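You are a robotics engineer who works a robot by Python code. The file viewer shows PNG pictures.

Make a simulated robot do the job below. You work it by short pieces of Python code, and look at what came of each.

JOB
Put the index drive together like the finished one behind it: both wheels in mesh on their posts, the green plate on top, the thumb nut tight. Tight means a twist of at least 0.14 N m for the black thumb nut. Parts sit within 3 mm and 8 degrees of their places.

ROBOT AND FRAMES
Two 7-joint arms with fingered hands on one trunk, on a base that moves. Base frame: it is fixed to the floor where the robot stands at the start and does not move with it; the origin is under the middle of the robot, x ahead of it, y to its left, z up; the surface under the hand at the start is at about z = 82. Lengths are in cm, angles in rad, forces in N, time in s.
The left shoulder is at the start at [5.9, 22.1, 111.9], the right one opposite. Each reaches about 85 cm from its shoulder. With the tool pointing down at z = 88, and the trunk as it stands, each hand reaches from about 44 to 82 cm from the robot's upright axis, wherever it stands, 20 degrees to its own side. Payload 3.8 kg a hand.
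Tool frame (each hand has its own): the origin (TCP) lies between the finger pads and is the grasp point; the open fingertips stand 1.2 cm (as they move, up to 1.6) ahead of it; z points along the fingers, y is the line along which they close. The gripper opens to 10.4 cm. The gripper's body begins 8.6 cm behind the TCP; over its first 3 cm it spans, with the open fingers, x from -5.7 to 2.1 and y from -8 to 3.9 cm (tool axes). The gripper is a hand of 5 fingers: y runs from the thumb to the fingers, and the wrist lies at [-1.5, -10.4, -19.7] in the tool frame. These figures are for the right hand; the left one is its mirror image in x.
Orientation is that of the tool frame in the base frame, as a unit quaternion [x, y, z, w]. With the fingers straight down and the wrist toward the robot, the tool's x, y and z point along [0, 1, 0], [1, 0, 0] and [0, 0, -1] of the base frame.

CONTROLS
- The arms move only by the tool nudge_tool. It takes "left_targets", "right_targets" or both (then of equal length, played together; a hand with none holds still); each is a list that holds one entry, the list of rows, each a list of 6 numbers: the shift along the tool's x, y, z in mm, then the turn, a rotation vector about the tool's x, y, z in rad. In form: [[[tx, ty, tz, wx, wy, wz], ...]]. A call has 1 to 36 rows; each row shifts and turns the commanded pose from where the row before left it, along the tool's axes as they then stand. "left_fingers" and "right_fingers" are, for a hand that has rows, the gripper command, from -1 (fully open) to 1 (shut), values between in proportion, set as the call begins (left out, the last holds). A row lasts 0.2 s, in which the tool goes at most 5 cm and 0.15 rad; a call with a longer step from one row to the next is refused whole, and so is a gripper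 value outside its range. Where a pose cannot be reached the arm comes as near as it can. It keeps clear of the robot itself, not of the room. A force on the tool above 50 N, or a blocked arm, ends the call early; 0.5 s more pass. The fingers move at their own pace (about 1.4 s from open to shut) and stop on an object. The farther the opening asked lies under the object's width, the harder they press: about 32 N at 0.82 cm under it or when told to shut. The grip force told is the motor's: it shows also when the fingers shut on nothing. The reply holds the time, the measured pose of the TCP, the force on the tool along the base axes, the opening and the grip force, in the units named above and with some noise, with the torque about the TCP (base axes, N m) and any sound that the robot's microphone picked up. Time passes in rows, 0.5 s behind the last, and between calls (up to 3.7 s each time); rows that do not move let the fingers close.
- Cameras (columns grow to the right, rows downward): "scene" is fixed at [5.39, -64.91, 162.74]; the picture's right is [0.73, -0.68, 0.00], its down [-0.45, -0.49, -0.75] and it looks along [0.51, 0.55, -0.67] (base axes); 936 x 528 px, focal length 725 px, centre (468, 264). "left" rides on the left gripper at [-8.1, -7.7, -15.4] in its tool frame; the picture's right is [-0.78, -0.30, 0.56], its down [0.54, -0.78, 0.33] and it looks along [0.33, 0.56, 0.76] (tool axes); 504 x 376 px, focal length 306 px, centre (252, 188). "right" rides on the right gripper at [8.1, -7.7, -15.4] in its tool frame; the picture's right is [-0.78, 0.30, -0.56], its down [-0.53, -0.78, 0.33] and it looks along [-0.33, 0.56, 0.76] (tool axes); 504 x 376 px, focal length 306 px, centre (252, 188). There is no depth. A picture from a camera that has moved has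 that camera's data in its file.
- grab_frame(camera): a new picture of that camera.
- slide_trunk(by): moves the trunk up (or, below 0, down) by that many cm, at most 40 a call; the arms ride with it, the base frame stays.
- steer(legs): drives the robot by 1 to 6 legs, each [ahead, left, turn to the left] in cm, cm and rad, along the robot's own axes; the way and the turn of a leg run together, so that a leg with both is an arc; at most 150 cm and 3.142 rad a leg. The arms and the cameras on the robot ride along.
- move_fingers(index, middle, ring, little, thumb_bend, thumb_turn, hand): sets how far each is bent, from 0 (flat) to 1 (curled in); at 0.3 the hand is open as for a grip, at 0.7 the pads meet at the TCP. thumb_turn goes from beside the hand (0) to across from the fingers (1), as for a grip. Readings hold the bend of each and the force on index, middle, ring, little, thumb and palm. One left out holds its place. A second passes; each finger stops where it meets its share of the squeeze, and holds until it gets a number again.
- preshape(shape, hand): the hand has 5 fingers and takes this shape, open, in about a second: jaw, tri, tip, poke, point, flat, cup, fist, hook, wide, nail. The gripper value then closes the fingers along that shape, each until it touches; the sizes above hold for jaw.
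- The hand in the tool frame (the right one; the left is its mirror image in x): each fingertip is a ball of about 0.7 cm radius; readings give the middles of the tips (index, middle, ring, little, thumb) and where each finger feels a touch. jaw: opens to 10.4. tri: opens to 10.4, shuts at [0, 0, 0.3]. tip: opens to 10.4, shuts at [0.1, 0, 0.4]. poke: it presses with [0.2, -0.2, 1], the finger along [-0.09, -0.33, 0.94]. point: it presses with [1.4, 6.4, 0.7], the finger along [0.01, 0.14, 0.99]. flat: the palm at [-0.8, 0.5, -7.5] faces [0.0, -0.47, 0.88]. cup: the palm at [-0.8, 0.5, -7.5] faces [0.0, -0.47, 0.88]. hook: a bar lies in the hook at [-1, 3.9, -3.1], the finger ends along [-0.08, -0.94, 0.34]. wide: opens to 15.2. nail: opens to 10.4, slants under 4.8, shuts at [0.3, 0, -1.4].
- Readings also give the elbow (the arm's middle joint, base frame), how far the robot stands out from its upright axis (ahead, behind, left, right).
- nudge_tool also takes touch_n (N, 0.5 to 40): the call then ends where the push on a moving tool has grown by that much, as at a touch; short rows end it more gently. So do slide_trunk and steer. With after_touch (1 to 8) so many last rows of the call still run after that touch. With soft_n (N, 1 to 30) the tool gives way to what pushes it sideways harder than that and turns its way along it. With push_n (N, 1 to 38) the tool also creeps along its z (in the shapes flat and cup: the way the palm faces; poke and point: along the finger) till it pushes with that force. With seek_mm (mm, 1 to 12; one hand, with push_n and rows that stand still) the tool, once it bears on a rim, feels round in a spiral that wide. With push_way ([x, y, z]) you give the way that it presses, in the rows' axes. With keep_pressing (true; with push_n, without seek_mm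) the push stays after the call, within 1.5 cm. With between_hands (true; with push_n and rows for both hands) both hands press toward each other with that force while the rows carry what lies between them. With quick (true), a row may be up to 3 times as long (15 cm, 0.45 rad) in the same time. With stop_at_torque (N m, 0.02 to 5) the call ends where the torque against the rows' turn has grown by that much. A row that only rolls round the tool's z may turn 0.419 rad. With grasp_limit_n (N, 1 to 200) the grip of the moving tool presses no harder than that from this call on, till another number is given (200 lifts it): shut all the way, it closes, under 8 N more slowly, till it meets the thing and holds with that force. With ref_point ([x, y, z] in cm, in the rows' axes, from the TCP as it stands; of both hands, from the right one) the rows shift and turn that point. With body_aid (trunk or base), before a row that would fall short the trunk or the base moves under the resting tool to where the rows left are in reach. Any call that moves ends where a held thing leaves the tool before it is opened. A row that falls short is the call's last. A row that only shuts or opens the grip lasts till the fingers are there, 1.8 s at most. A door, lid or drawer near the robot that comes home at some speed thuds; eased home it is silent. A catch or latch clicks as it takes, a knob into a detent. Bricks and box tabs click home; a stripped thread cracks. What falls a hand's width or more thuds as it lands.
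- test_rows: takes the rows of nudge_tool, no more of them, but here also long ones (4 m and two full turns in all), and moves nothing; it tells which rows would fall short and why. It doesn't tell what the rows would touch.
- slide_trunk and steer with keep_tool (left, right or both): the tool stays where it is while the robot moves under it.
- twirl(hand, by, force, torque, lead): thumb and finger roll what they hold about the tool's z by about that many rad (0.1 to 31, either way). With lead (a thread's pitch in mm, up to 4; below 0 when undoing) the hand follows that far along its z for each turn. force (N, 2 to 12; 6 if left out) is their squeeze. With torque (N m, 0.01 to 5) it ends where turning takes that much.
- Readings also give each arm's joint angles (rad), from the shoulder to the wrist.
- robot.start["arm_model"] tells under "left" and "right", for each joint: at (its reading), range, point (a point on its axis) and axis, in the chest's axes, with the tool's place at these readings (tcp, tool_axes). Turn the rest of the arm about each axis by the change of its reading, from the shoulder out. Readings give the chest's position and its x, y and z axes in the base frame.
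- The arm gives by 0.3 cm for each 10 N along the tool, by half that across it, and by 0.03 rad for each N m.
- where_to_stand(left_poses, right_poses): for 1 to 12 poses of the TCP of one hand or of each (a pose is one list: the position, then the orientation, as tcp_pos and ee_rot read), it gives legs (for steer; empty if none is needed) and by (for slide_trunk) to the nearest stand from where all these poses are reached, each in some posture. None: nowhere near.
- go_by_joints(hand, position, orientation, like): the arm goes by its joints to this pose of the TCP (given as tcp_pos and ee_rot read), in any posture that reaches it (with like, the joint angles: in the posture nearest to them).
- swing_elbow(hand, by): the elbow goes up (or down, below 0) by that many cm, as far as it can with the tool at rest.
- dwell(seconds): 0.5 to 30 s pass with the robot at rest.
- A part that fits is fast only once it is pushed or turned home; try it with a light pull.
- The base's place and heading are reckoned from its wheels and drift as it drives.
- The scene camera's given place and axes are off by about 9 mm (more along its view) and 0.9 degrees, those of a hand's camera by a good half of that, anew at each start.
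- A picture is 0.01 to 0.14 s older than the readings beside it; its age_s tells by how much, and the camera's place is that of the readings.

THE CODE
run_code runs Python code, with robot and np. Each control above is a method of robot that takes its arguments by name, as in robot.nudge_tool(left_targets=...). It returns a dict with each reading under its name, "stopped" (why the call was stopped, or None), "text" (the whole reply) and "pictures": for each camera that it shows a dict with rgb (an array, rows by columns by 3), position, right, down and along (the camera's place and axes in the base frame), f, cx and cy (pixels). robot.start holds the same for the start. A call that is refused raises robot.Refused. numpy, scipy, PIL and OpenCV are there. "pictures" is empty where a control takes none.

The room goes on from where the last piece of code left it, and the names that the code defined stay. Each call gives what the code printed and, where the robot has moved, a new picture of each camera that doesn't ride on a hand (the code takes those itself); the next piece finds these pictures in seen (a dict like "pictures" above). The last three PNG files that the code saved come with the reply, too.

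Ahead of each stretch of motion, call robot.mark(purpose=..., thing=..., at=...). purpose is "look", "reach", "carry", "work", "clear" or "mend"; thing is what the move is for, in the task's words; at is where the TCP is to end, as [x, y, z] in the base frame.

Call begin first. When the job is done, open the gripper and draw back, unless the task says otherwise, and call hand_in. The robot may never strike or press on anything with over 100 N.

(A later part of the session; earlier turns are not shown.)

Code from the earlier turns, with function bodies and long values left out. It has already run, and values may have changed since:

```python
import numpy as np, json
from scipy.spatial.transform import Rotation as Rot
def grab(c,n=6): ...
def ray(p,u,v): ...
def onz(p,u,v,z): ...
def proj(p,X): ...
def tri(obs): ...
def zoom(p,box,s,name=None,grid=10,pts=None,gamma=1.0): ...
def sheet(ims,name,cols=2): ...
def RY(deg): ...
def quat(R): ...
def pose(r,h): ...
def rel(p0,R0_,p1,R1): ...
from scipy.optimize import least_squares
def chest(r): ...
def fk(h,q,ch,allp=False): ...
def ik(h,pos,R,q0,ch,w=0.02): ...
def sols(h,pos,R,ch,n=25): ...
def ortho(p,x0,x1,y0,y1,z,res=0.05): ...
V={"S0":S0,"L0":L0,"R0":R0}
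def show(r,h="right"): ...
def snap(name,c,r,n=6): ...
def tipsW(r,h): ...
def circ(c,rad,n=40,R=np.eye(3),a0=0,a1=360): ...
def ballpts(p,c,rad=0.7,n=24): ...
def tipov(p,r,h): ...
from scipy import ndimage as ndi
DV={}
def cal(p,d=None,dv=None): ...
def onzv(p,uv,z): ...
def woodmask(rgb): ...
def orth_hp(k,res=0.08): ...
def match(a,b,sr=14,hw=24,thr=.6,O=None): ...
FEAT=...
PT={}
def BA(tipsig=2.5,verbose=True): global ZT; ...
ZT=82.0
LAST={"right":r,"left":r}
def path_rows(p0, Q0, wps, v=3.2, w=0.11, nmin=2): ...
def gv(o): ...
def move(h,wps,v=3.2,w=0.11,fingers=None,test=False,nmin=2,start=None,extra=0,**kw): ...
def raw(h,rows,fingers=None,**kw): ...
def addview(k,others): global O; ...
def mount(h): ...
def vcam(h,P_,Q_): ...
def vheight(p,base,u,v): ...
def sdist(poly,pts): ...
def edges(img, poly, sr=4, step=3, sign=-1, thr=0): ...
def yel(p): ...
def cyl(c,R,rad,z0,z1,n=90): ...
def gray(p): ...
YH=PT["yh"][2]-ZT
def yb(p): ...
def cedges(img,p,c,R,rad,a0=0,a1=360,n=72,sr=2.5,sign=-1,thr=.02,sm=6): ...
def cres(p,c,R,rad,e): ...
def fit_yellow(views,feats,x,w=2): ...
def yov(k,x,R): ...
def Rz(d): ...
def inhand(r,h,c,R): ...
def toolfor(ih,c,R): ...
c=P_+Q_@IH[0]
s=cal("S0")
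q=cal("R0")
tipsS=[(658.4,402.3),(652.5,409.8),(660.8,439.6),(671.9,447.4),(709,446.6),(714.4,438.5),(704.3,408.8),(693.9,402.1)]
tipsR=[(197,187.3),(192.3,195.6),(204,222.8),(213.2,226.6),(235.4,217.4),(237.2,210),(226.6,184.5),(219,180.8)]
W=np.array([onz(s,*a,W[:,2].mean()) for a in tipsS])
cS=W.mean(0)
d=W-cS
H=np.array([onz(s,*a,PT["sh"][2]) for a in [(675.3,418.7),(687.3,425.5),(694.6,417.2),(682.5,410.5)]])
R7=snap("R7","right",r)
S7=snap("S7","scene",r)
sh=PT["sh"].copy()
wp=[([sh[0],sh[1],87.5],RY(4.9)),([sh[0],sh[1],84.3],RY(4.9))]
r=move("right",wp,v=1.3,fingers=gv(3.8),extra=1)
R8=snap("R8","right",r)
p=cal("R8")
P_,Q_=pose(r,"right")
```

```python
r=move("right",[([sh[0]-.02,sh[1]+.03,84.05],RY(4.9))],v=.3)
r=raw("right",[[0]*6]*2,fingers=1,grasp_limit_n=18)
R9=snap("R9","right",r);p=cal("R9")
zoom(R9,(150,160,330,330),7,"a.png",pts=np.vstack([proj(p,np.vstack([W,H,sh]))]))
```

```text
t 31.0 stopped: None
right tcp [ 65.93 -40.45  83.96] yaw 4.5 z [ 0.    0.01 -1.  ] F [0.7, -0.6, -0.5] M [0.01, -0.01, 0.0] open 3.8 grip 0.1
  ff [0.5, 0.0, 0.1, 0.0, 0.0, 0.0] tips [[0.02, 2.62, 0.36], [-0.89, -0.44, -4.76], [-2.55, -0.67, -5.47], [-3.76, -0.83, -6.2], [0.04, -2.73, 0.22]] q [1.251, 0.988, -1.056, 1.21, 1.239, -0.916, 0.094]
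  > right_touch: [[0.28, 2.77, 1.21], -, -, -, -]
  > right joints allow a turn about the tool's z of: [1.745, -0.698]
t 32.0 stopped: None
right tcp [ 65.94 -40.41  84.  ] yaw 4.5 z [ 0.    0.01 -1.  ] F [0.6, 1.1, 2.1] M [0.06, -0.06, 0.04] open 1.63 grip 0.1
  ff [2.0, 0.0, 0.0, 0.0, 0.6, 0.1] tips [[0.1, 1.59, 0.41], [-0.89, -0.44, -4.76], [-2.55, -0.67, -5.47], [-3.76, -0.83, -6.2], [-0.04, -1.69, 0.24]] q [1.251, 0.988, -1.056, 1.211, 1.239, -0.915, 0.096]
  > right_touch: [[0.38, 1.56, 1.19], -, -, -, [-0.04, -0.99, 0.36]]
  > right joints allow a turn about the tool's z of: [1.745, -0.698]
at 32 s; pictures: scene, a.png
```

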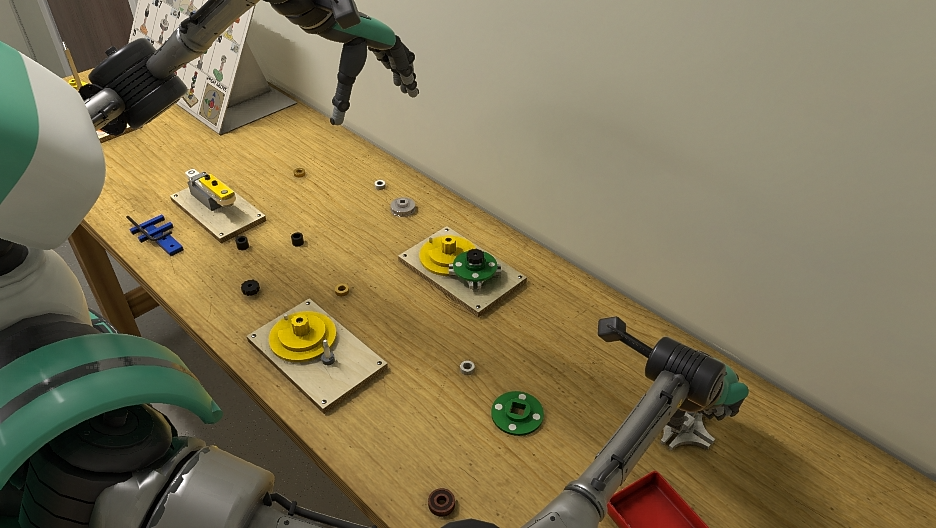

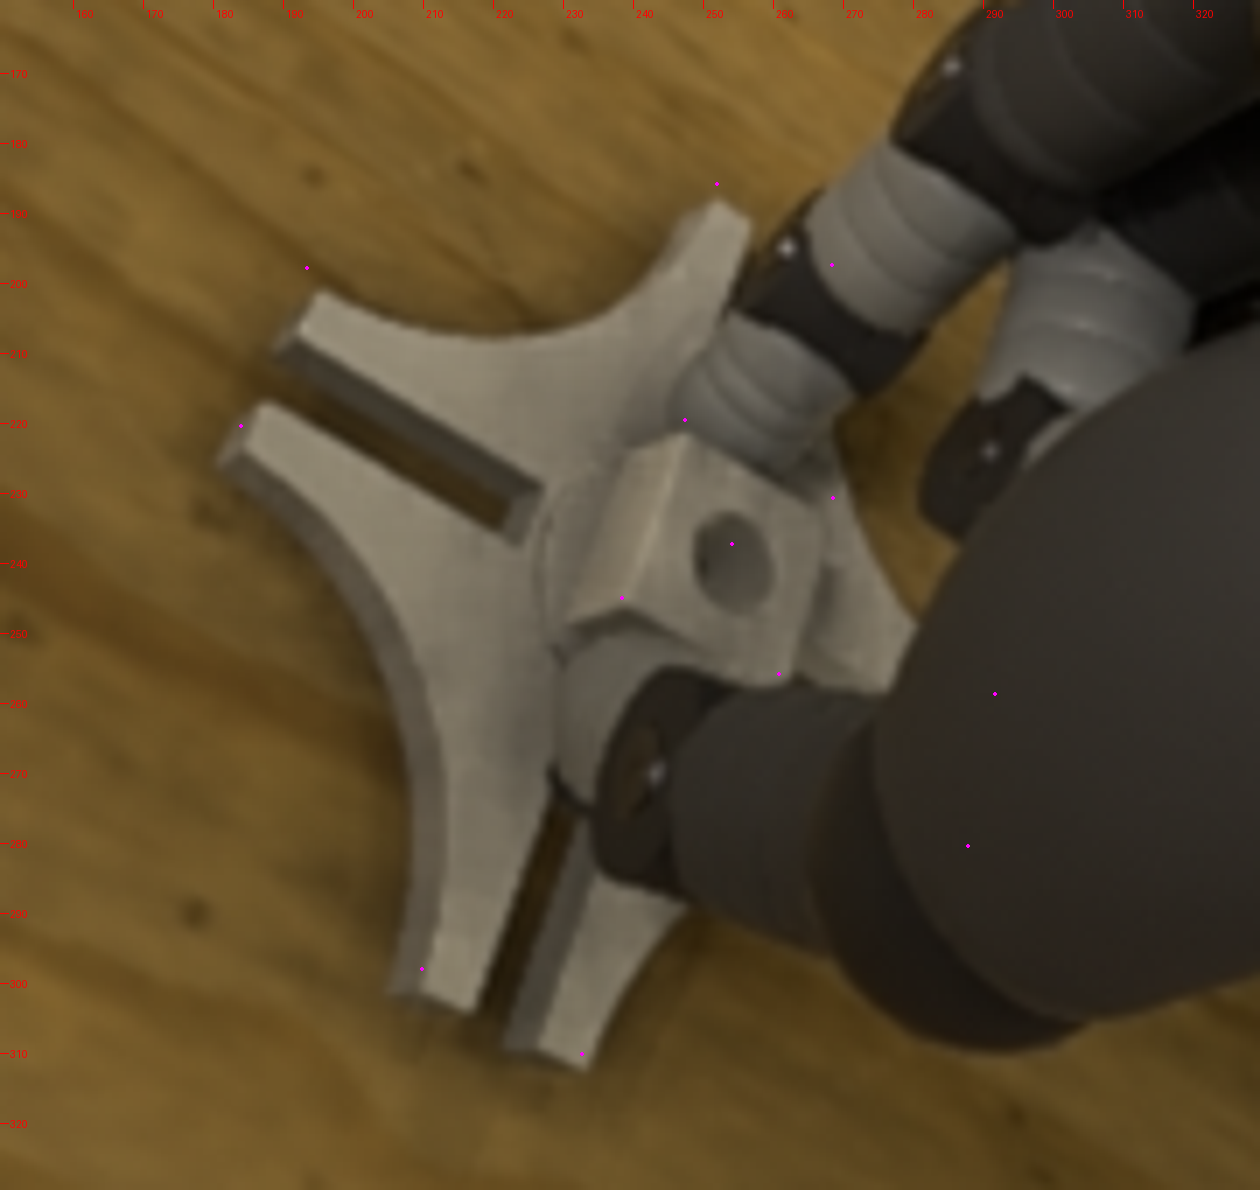

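```python
r=raw("right",[[0,0,-0.8,0,0,0],[0]*6,[0]*6],fingers=1,grasp_limit_n=18)
R9=snap("R9","right",r);p=cal("R9")
zoom(R9,(150,160,330,330),7,"a.png",pts=np.vstack([proj(p,np.vstack([W,H,sh]))]))
```

```text
t 33.1 stopped: None
right tcp [ 65.95 -40.53  83.99] yaw 4.5 z [ 0.01  0.01 -1.  ] F [-0.2, -0.3, 1.6] M [0.03, -0.06, -0.06] open 1.42 grip 17.4
  ff [19.1, 0.0, 0.0, 0.0, 15.5, 0.0] tips [[0.81, 1.04, 0.37], [-0.84, -0.38, -5.48], [-2.51, -0.61, -6.22], [-3.62, -0.77, -6.78], [-0.19, -1.37, 0.21]] q [1.251, 0.99, -1.054, 1.213, 1.239, -0.915, 0.098]
  > right_touch: [[0.56, 0.94, 0.67], -, -, -, [-0.08, -0.86, 0.12]]
  > right joints allow a turn about the tool's z of: [1.745, -0.873]
at 33 s; pictures: scene, a.png
```

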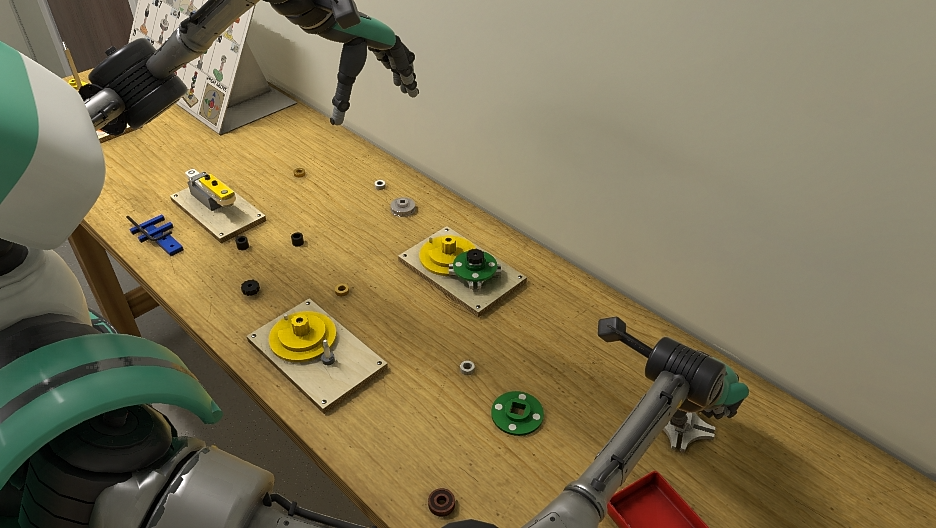

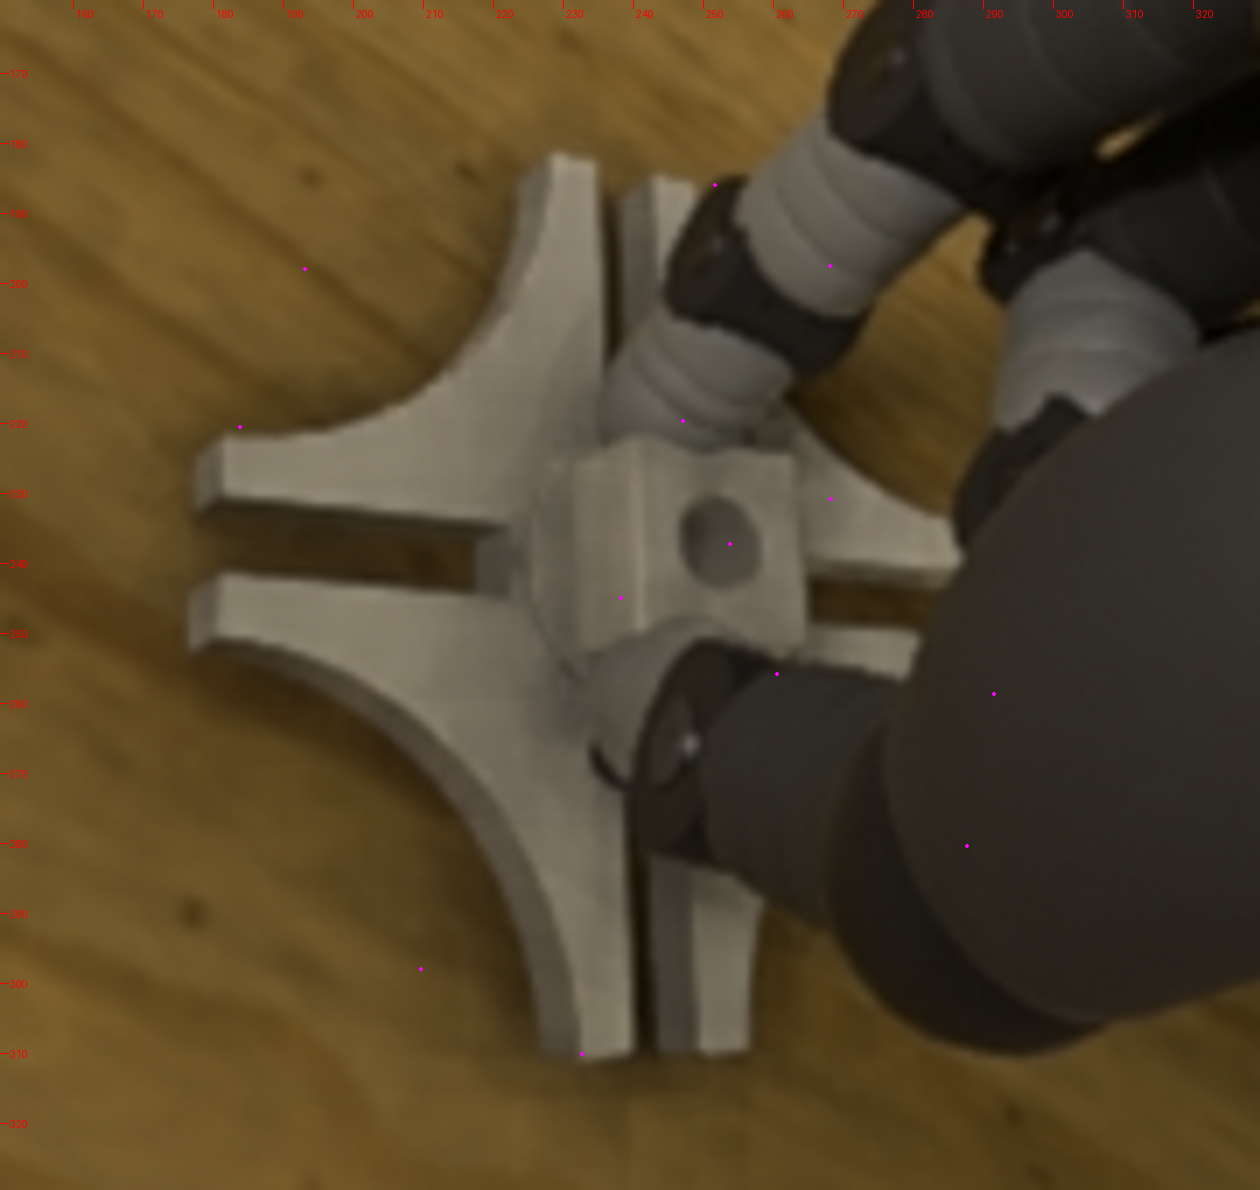

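```python
def efit(model,x,views,chan,free,srs=(3,2,1.2,1.0),thr=.02,extra=None,sm=6):
    # model(x)-> points W, outward-displaced points W2, polarity (-1 falls outward)
    x=np.array(x,float);free=list(free)
    for sr in srs:
        W,W2,pol=model(x);obs={}
        for k in views:
            p=cal(k);img=chan(V[k]);uv=proj(p,W);T=proj(p,W2[0])-uv;O_=proj(p,W2[1])-uv
            N=np.stack([T[:,1],-T[:,0]],1);N/=np.linalg.norm(N,axis=1)[:,None];N*=np.sign((O_*N).sum(1))[:,None]
            ss=np.arange(-sr-2,sr+2.01,.1)
            v=ndi.map_coordinates(img,[uv[:,1:]+ss*N[:,1:],uv[:,:1]+ss*N[:,:1]],order=3,mode='nearest',prefilter=False)
            g=(pol[:,None]*ndi.gaussian_filter1d(v,sm,order=1,axis=1)*10)[:,20:-20];i=g.argmax(1);gm=g.max(1)
            ok=(i>1)&(i<g.shape[1]-2)&(gm>thr)&(uv[:,0]>2)&(uv[:,1]>2)&(uv[:,0]<img.shape[1]-3)&(uv[:,1]<img.shape[0]-3)
            obs[k]=(p,ok,(uv+N*ss[20+i][:,None])[ok],N[ok])
        def f(y):
            z=x.copy();z[free]=y;W=model(z)[0]
            o=[((proj(p,W[ok])-e)*N).sum(1) for p,ok,e,N in obs.values()]
            if extra: o.append(extra(z))
            return np.concatenate(o)
        s=least_squares(f,x[free],loss="cauchy",f_scale=.35,x_scale='jac');x[free]=s.x
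    print("efit n",{k:int(o[1].sum()) for k,o in obs.items()},"med",np.median(abs(s.fun)).round(3));return x
def Rx6(x): return Rot.from_rotvec(np.r_[x[3:5],0]).as_matrix()@Rot.from_euler('z',x[5]).as_matrix()
def place(x,L):
    R=Rx6(x);P=np.vstack([a[0] for a in L]);T=np.vstack([a[1] for a in L]);N=np.vstack([a[2] for a in L]);pol=np.concatenate([np.full(len(a[0]),a[3]) for a in L])
    w=lambda A:A@R.T+x[:3]
    return w(P),(w(P+.02*T),w(P+.02*N)),pol
def arc(c,rad,a0,a1,n,out=1,pol=-1):
    a=np.radians(np.linspace(a0,a1,n));u=np.stack([np.cos(a),np.sin(a),0*a],1);return (np.array(c)+rad*u,np.stack([-u[:,1],u[:,0],0*a],1),out*u,pol)
def seg(a,b,nrm,n,pol=-1):
    a,b=np.array(a,float),np.array(b,float);t=np.linspace(.12,.88,n)[:,None];return (a+(b-a)*t,np.tile((b-a)/np.linalg.norm(b-a),(n,1)),np.tile(np.array(nrm,float),(n,1)),pol)
def rot4(L):
    return [(a[0]@Rz(90*k).T,a[1]@Rz(90*k).T,a[2]@Rz(90*k).T,a[3]) for k in range(4) for a in L]
def star(x):
    zt,ra,D,w,Ro,hs,hz,hr=x[6:14]
    L=rot4([arc([D*.7071,D*.7071,zt],ra,225-40,225+40,13,-1),seg([1.9,w,zt],[Ro,w,zt],[0,-1,0],6),seg([1.9,-w,zt],[Ro,-w,zt],[0,1,0],6),seg([Ro,w,zt],[Ro-.1,w+.45,zt],[1,0,0],2),seg([Ro,-w,zt],[Ro-.1,-w-.45,zt],[1,0,0],2),seg([hs,-hs,hz],[hs,hs,hz],[1,0,0],5)])
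    L.append(arc([0,0,hz],hr,0,345,24,-1));return place(x,L)
lg=lambda p:np.log(p["rgb"].astype(float)[...,2]+25)
FEAT["sh"].append(("R8",253.4,240.4));addview("R8",["R7","S1"]);BA(verbose=False);sh=PT["sh"].copy()
xs=np.r_[sh[0],sh[1],ZT,0,0,np.radians(4.9),.68,3.4,6.0,.28,4.23,.85,sh[2]-ZT,.42]
SG=efit(star,xs,["R7","R8","S1"],lg,[0,1,5,6,7,8,9,10,11,12,13],srs=(2,1.5,1.2,1))
print(SG,np.degrees(SG[5]),ZT,sh)
x9=SG.copy();x9[5]+=np.radians(24.5);x9[:2]+=[-.03,0]
x9=efit(star,x9,["R9"],lg,[0,1,5],srs=(4,3,2));x9=efit(star,x9,["R9"],lg,range(6),srs=(2,1.5,1));print(x9[:3],np.degrees(x9[3:6]))
sheet([zoom(R8,(170,175,300,320),6,pts=proj(cal("R8"),star(SG)[0])),zoom(R9,(170,175,300,320),6,pts=proj(cal("R9"),star(x9)[0]))],"a.png")
```

```text
{'R7': 27, 'S1': 16}
efit n {'R7': 155, 'R8': 111, 'S1': 155} med 0.103
[ 65.83 -40.39  82.28   0.     0.     0.08   0.69   3.37   5.99   0.31   4.22   0.9    1.94   0.42] 4.804935212433651 82.2790654875563 [ 65.81 -40.36  84.28]
efit n {'R9': 129} med 0.252
efit n {'R9': 124} med 0.137
[ 65.7  -40.28  82.38] [-0.95  1.11 28.26]
at 33 s; pictures: a.png
```

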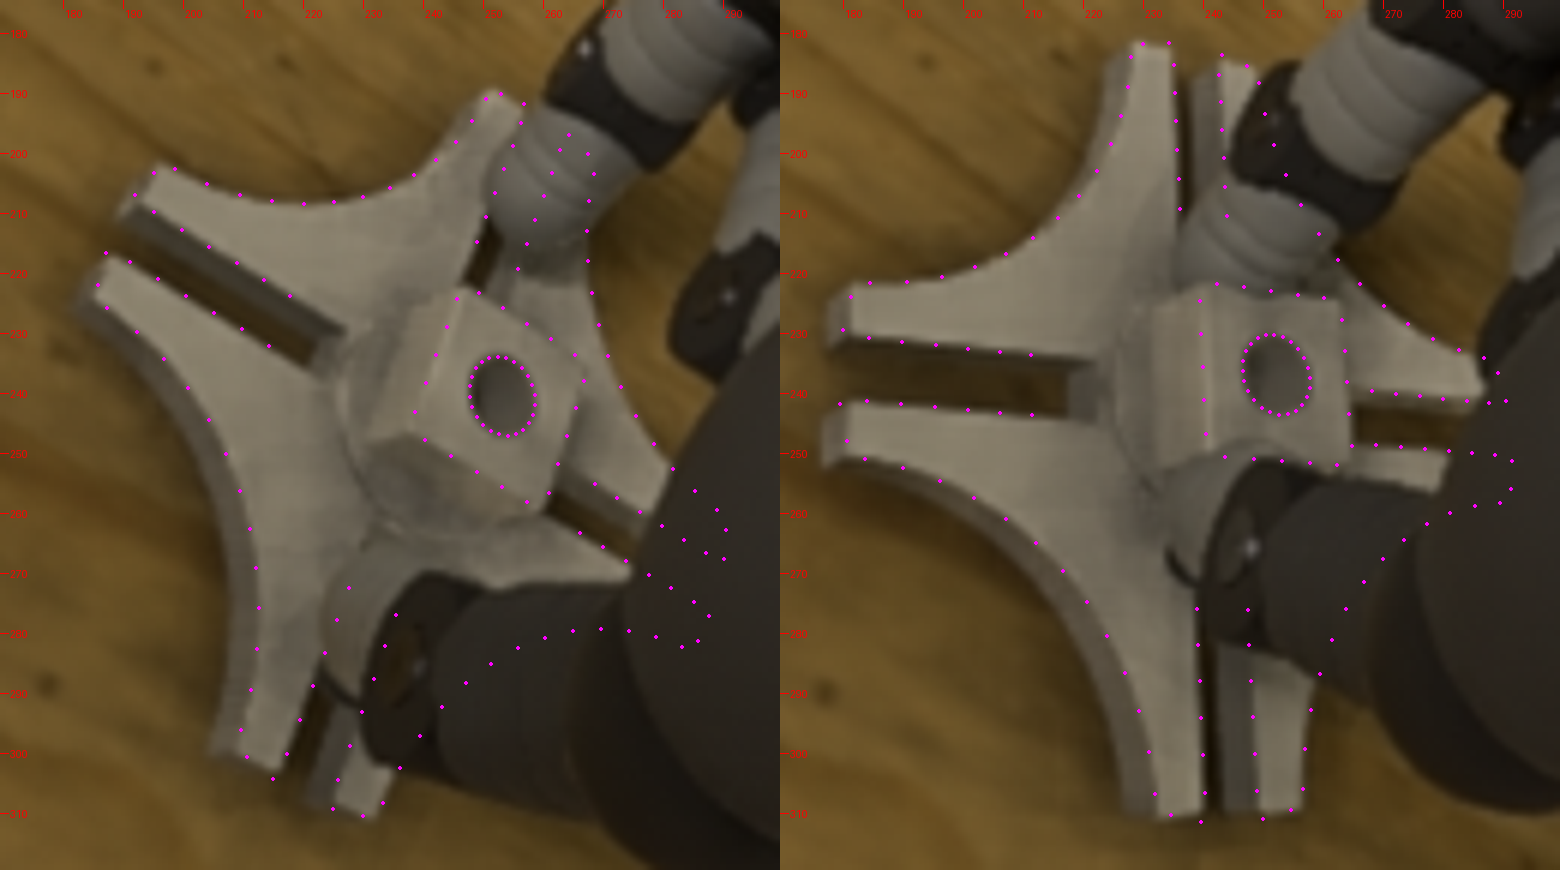

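```python
P1=(PT["p1t"][:2]+PT["p1b"][:2])/2;P2=(2*PT["p2t"][:2]+PT["p2b"][:2])/3
BY=np.degrees(np.arctan2(*(P1-P2)[::-1]));print(P1,P2,BY,np.degrees(np.arctan2(*(PT["s1"]-PT["s4"])[1::-1])))
IH=inhand(R9["r"],"right",x9[:3],Rx6(x9))
P_,Q_=pose(LAST["right"],"right")
hov=toolfor(IH,[P2[0]+1.5,P2[1]-2.0,89.6],Rz(BY-45))
wp=[(P_+[-.3,.3,4],Q_),([59,-32,92],RY(9)),hov]
tt=move("right",wp+[toolfor(IH,[*P2,88],Rz(BY-45)),toolfor(IH,[*P2,84.2],Rz(BY-45))],test=True,v=3.2);print(tt,hov[0])
c=vcam("right",*hov);print(proj(c,[PT["p2t"],PT["p2b"],PT["p1t"]]))
if tt[0].startswith("every"):
    robot.mark(purpose="carry",thing="star wheel",at=list(toolfor(IH,[*P2,84.2],Rz(BY-45))[0]))
    r=move("right",wp,v=3.2,extra=1)
    R10=snap("R10","right",r);S10=snap("S10","scene",r)
    P_,Q_=pose(r,"right");c=P_+Q_@IH[0];Rw=Q_@IH[1]
    def x6(c,R):
        z=R[:,2];ax=np.cross([0,0,1],z);rv=ax/max(np.linalg.norm(ax),1e-9)*np.arccos(np.clip(z[2],-1,1));M_=Rot.from_rotvec(rv).as_matrix().T@R
        return np.r_[c,rv[:2],np.arctan2(M_[1,0],M_[0,0])]
    x10=SG.copy();x10[:6]=x6(c,Rw)
    sheet([zoom(R10,(130,130,310,330),5,pts=proj(cal("R10"),star(x10)[0])),zoom(S10,(280,285,380,385),10,pts=proj(cal("S10"),star(x10)[0]))],"a.png")
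```

```text
[36.74  5.01] [37.07 -0.94] 93.14064625537225 93.4629839405584
('every row is in reach', 23) [38.86 -3.12 91.21]
[[188.59 241.16]
 [171.98 250.85]
 [126.89 177.46]]
t 37.6 stopped: None
right tcp [38.52 -3.07 91.07] yaw 24.5 z [ 0.01  0.03 -1.  ] F [-0.5, -0.2, -0.1] M [-0.01, -0.02, -0.04] open 1.43 grip 17.9
  ff [15.9, 0.1, 0.1, 0.0, 15.6, 0.0] tips [[0.11, 1.23, 0.31], [-0.96, -0.19, -5.98], [-2.47, -0.49, -6.53], [-3.71, -0.63, -7.22], [0.5, -1.42, 0.16]] q [1.278, 0.805, -1.213, 2.45, 0.782, -1.496, 1.089]
  > right_touch: [[0.06, 0.83, 0.4], -, -, -, [0.39, -0.98, 0.26]]
  > right joints allow a turn about the tool's z of: [1.745, -3.316]
at 38 s; pictures: scene, a.png
```

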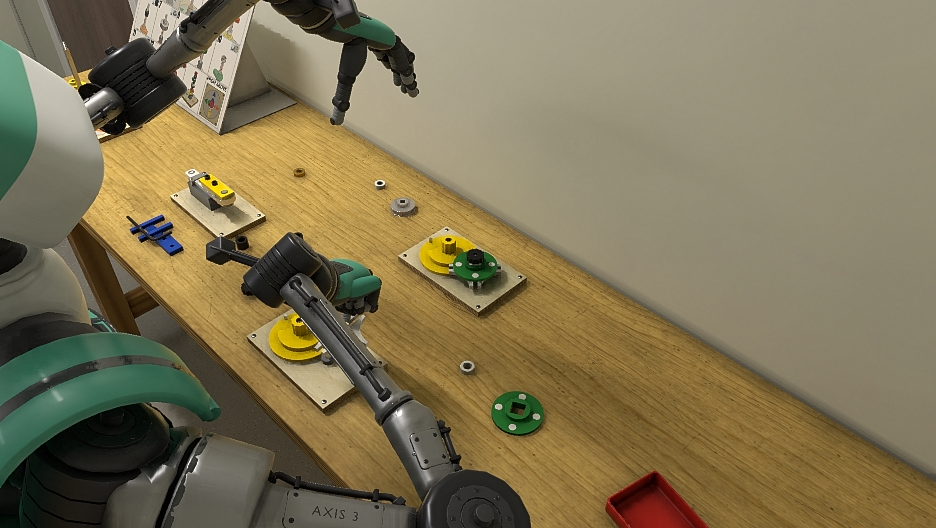

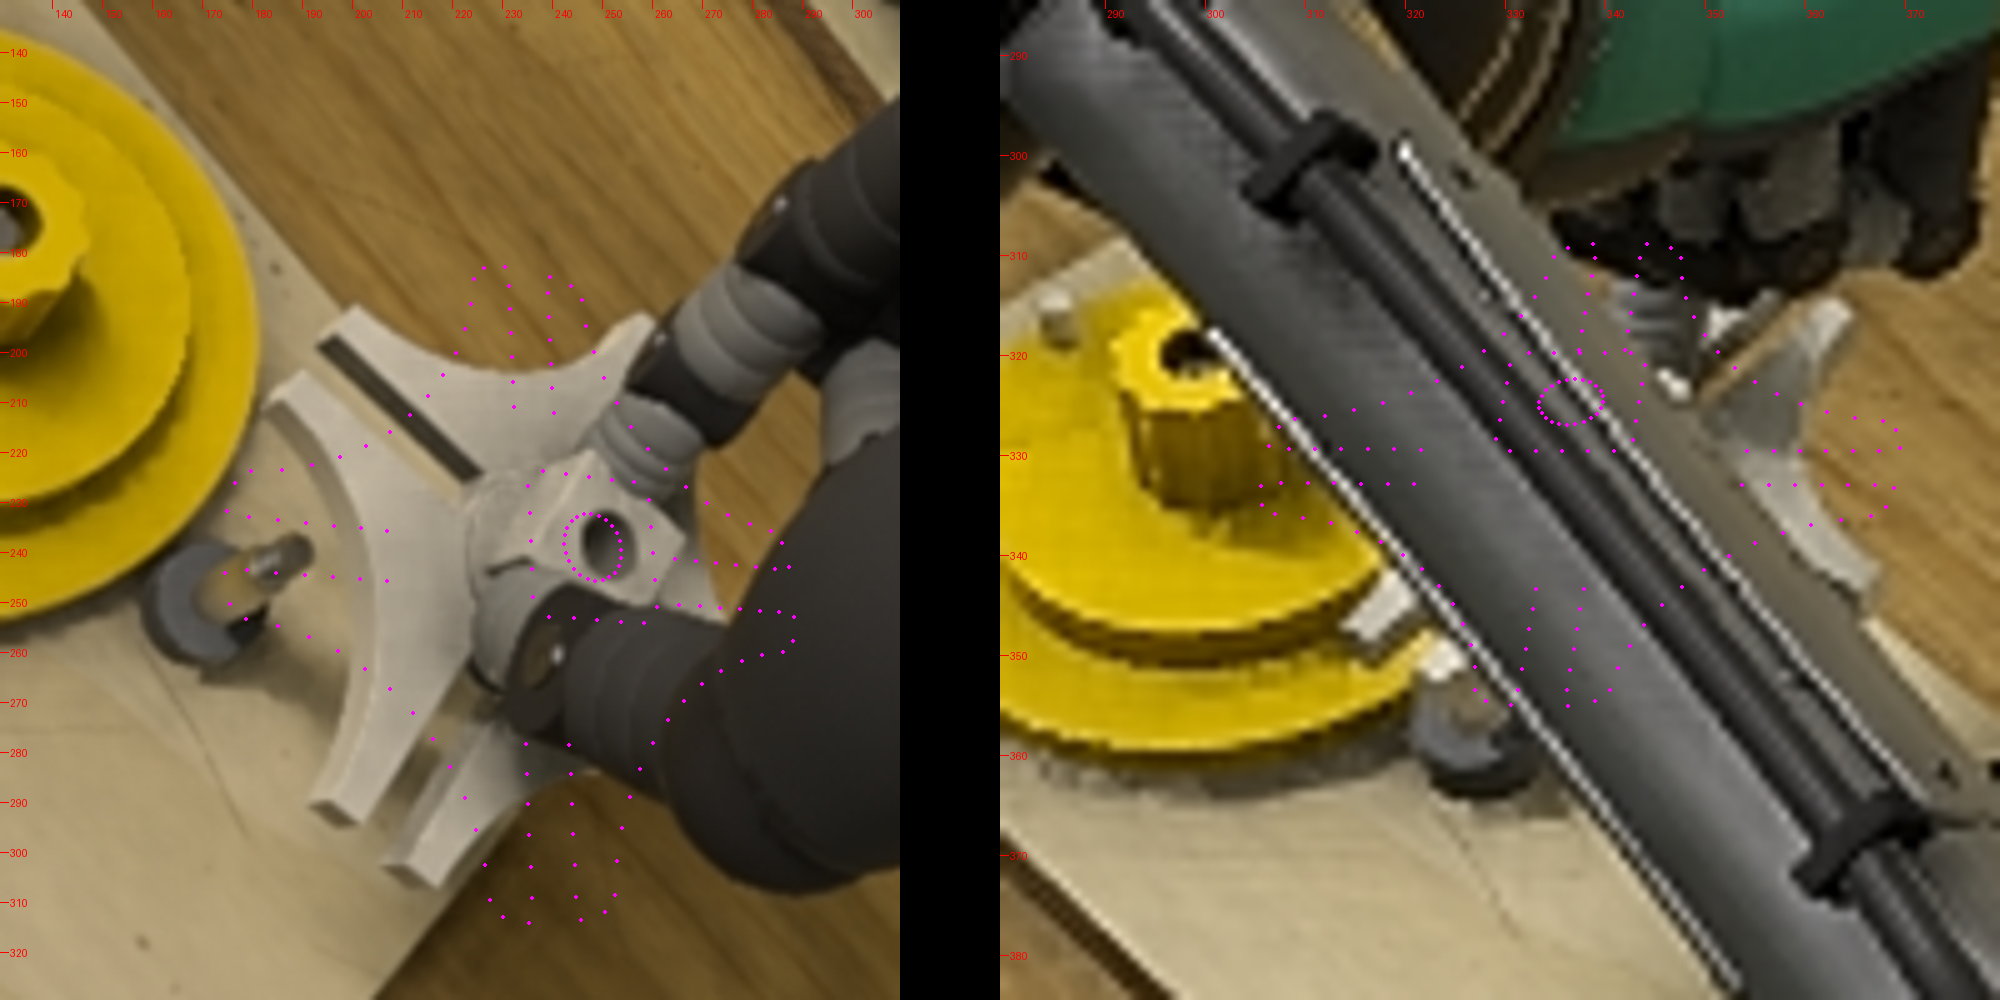

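```python
def fitpts(x,pts,k,prior=None):
    f=lambda y:np.r_[np.concatenate([proj(cal(kk),y[:3]+Rx6(y)@np.array(P))-uv for kk,P,uv in pts]),(y-x[:6])*np.r_[2,2,2,5,5,.1]]
    s=least_squares(f,x[:6]);z=x.copy();z[:6]=s.x;print("pts res",s.fun[:-6].round(1));return z
zt,ra,D,w,Ro,hs,hz,hr=SG[6:14]
x10[5]-=np.radians(34)
pts=[("R10",[0,0,hz],(251.2,238.5)),("R10",[.75,4.15,zt],(201,190.3)),("R10",[-.75,4.15,zt],(184.5,209.3)),("R10",[-4.15,.75,zt],(195.5,289)),("R10",[-4.15,-.75,zt],(217.5,307))]
x10=fitpts(x10,pts,"R10");print(x10[:3],np.degrees(x10[3:6]))
x10=efit(star,x10,["R10"],lg,range(6),srs=(2,1.5,1,1));print(x10[:3],np.degrees(x10[3:6]))
x10b=efit(star,x10,["R10","S10"],lg,range(6),srs=(1.5,1,1));print(x10b[:3],np.degrees(x10b[3:6]))
sheet([zoom(R10,(150,170,300,320),7,pts=np.vstack([proj(cal("R10"),star(x10)[0]),proj(cal("R10"),[PT["p2t"],PT["p2b"]])])),zoom(S10,(300,300,380,370),10,pts=proj(cal("S10"),star(x10)[0]))],"a.png")
```

```text
pts res [ 0.6 -0.7 -1.   1.   1.1 -0.8  0.5  1.5 -1.3 -0.9]
[38.54 -2.99 89.79] [-1.77 -7.85 13.21]
efit n {'R10': 104} med 0.192
[38.33 -2.91 89.57] [ 2.53  0.48 12.86]
efit n {'R10': 105, 'S10': 56} med 0.259
[38.43 -2.92 89.46] [ 2.82 -0.49 13.37]
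at 38 s; pictures: none, as the robot has not moved
```

View /workdir/runs/start0/a.png

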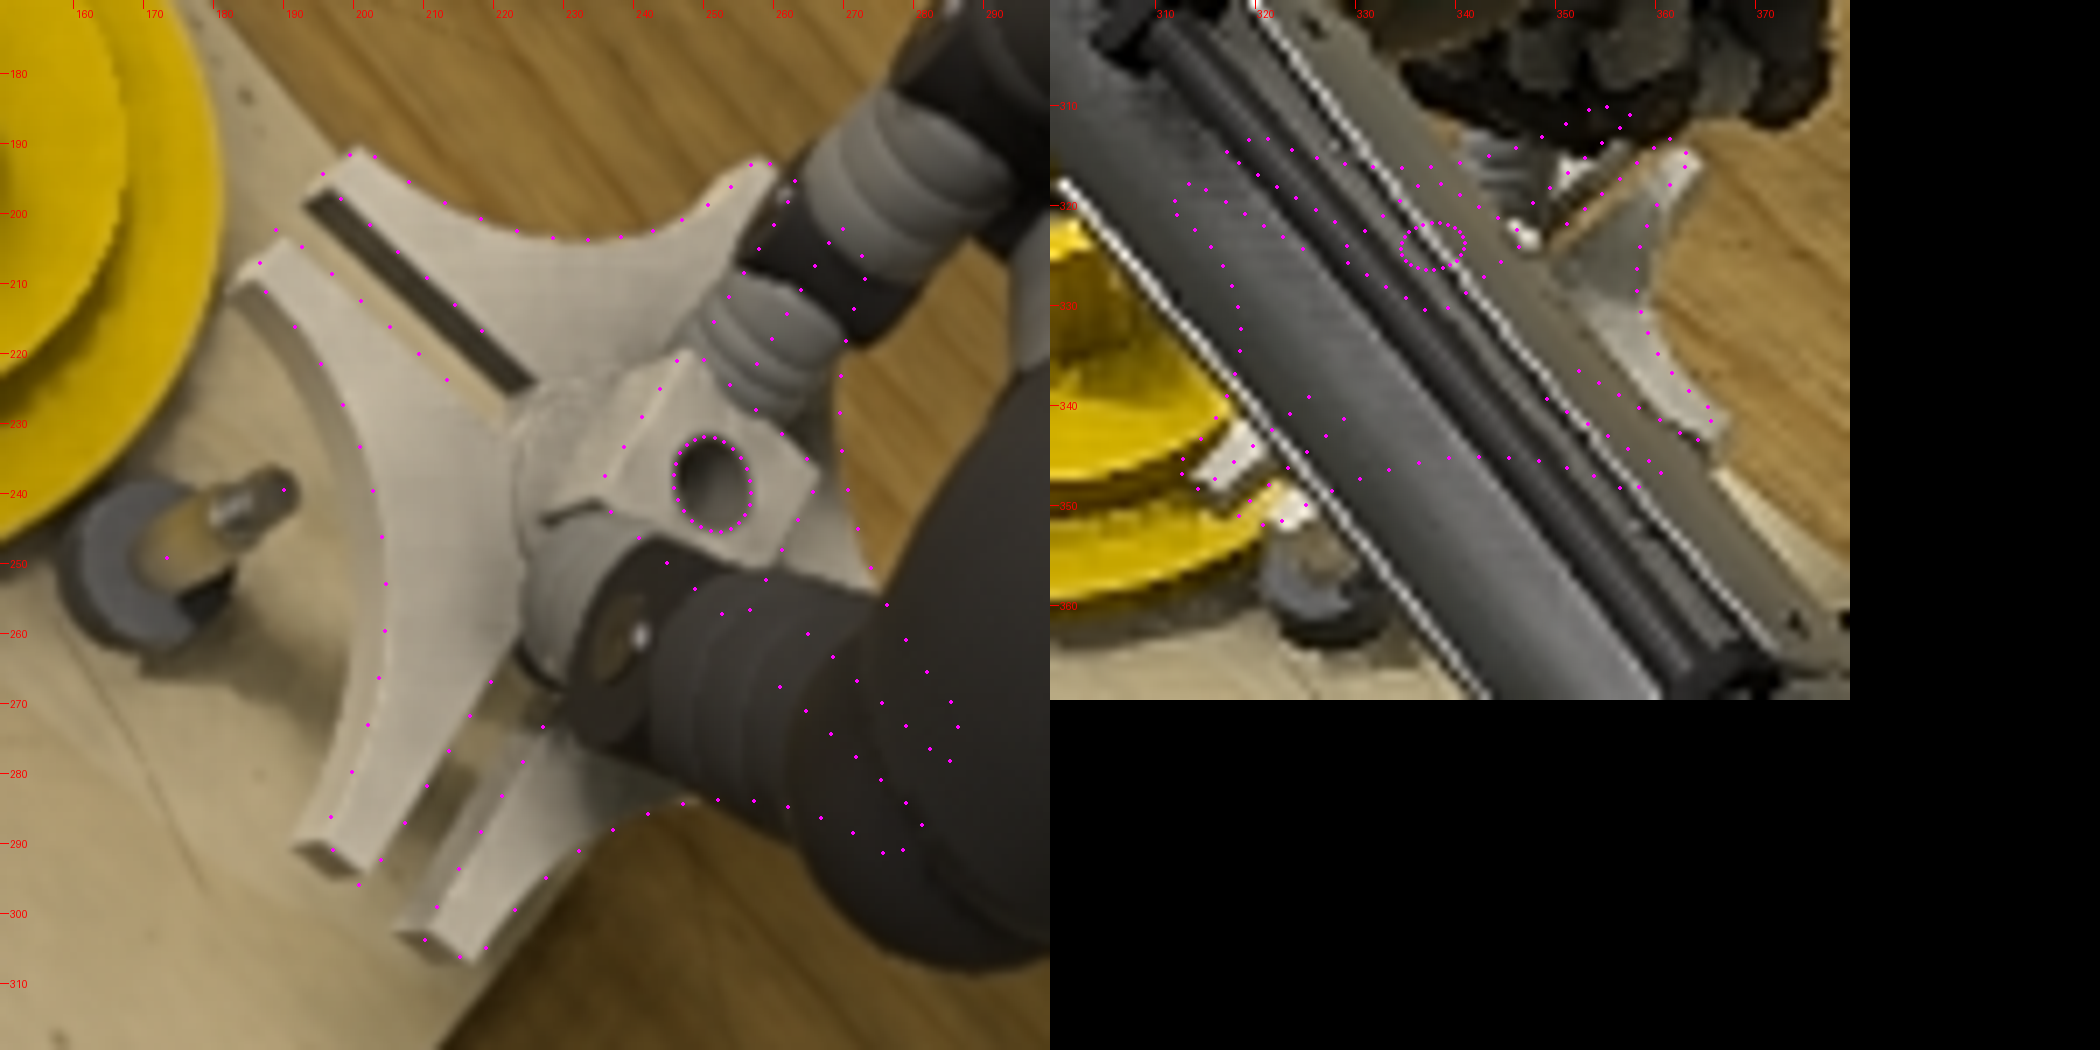

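```python
x10m=(x10+x10b)/2
IH=inhand(R10["r"],"right",x10m[:3],Rx6(x10m))
wp=[toolfor(IH,[*P2,88.25],Rz(BY-45))]
print(move("right",wp,test=True))
r=move("right",wp,v=1.2,w=.1,fingers=1,grasp_limit_n=8,extra=2)
R11=snap("R11","right",r);S11=snap("S11","scene",r)
def kin(r,h,G):
    P_,Q_=pose(r,h);x=G.copy();x[:6]=x6(P_+Q_@IH[0],Q_@IH[1]);return x
x11=kin(r,"right",SG);print(x11[:3],np.degrees(x11[3:6]))
sheet([zoom(R11,(130,130,310,330),5,pts=proj(cal("R11"),star(x11)[0])),zoom(S11,(280,285,380,385),10,pts=proj(cal("S11"),star(x11)[0]))],"d11.png")
```

```text
('every row is in reach', 7)
t 39.6 stopped: None
right tcp [37.32 -0.97 89.91] yaw 59.5 z [ 0.02 -0.01 -1.  ] F [1.1, 0.5, 0.2] M [0.0, 0.03, 0.01] open 1.41 grip 8.5
  ff [7.5, 0.0, 0.0, 0.1, 7.7, 0.0] tips [[0.12, 1.3, 0.44], [-0.96, -0.19, -5.98], [-2.47, -0.49, -6.53], [-3.71, -0.63, -7.22], [0.11, -1.48, 0.31]] q [1.304, 0.848, -1.232, 2.354, 1.089, -1.176, 0.421]
  > right_touch: [[0.08, 0.77, 0.42], -, -, -, [0.19, -0.97, 0.37]]
  > right joints allow a turn about the tool's z of: [2.269, -3.491]
[37.16 -0.98 88.35] [ 0.04  0.01 48.11]
at 40 s; pictures: scene, d11.png
```

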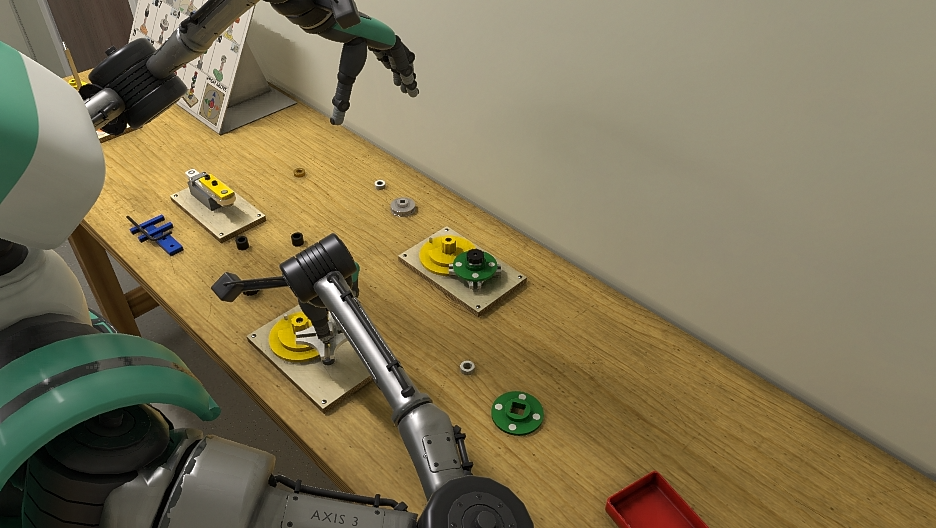

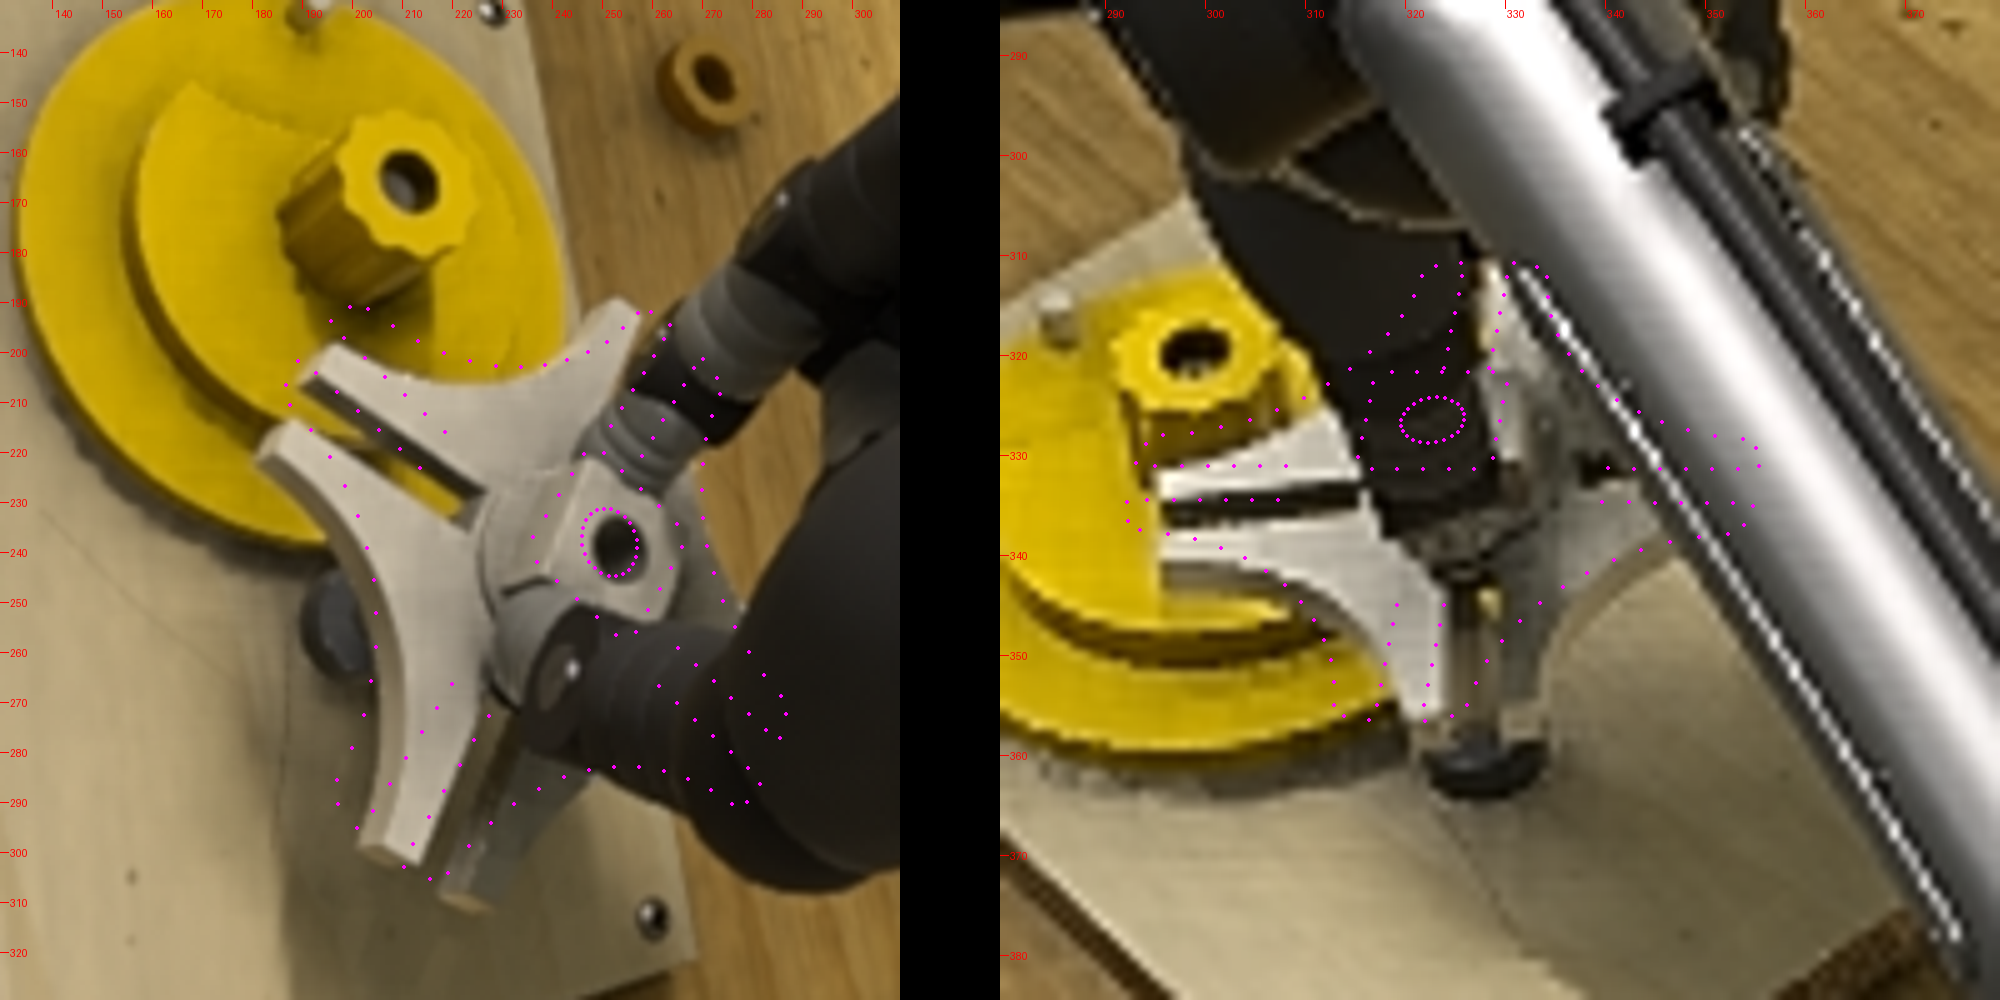

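```python
x11[5]+=np.radians(8)
pts=[("R11",[0,0,hz],(253.5,239.2)),("R11",[.75,4.15,zt],(196.5,198)),("R11",[-.75,4.15,zt],(183,217)),("R11",[-4.15,.75,zt],(206.3,299)),("R11",[4.15,.75,zt],(253,188.8)),("S11",[-.75,4.15,zt],(295.5,340.3)),("S11",[.75,4.15,zt],(295.2,331.3)),("S11",[-4.15,.75,zt],(319.3,356))]
x11=fitpts(x11,pts,"R11");print(x11[:3],np.degrees(x11[3:6]))
FEAT["s4"].append(("R11",260.2,313.2));FEAT["yh2"]=[("R11",211.5,165.9),("S7",299.0,319.4)]
addview("R11",["S1","R4"]);BA(verbose=False);print(DV["R11"],PT["yh2"],PT["p2t"],PT["p2b"],PT["p1t"])
xa=efit(star,x11,["R11"],lg,range(6),srs=(2,1.5,1,1));print(xa[:3],np.degrees(xa[3:6]))
x11=efit(star,x11,["R11","S11"],lg,range(6),srs=(1.5,1,1));print(x11[:3],np.degrees(x11[3:6]))
sheet([zoom(R11,(170,180,290,320),7,pts=proj(cal("R11"),star(x11)[0])),zoom(S11,(285,300,365,370),12,pts=proj(cal("S11"),star(x11)[0]))],"e11.png")
```

```text
pts res [-0.4 -0.  -1.  -0.   1.6  0.2  0.2 -0.3  0.6  0.4 -1.4 -0.  -0.8  1.   0.4  0.4]
[37.34 -1.07 88.24] [-0.86  0.61 56.37]
{'S1': 73, 'R4': 70}
[ 0.06  0.    0.01  0.    0.   -0.  ] [36.72  4.97 87.29] [37.06 -0.93 87.5 ] [37.11 -0.95 84.18] [36.74  5.02 86.66]
efit n {'R11': 94} med 0.201
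[37.29 -1.08 88.31] [-0.    2.78 57.59]
efit n {'R11': 95, 'S11': 75} med 0.179
[37.4  -1.05 88.19] [ 0.17  1.74 57.71]
at 40 s; pictures: e11.png
```

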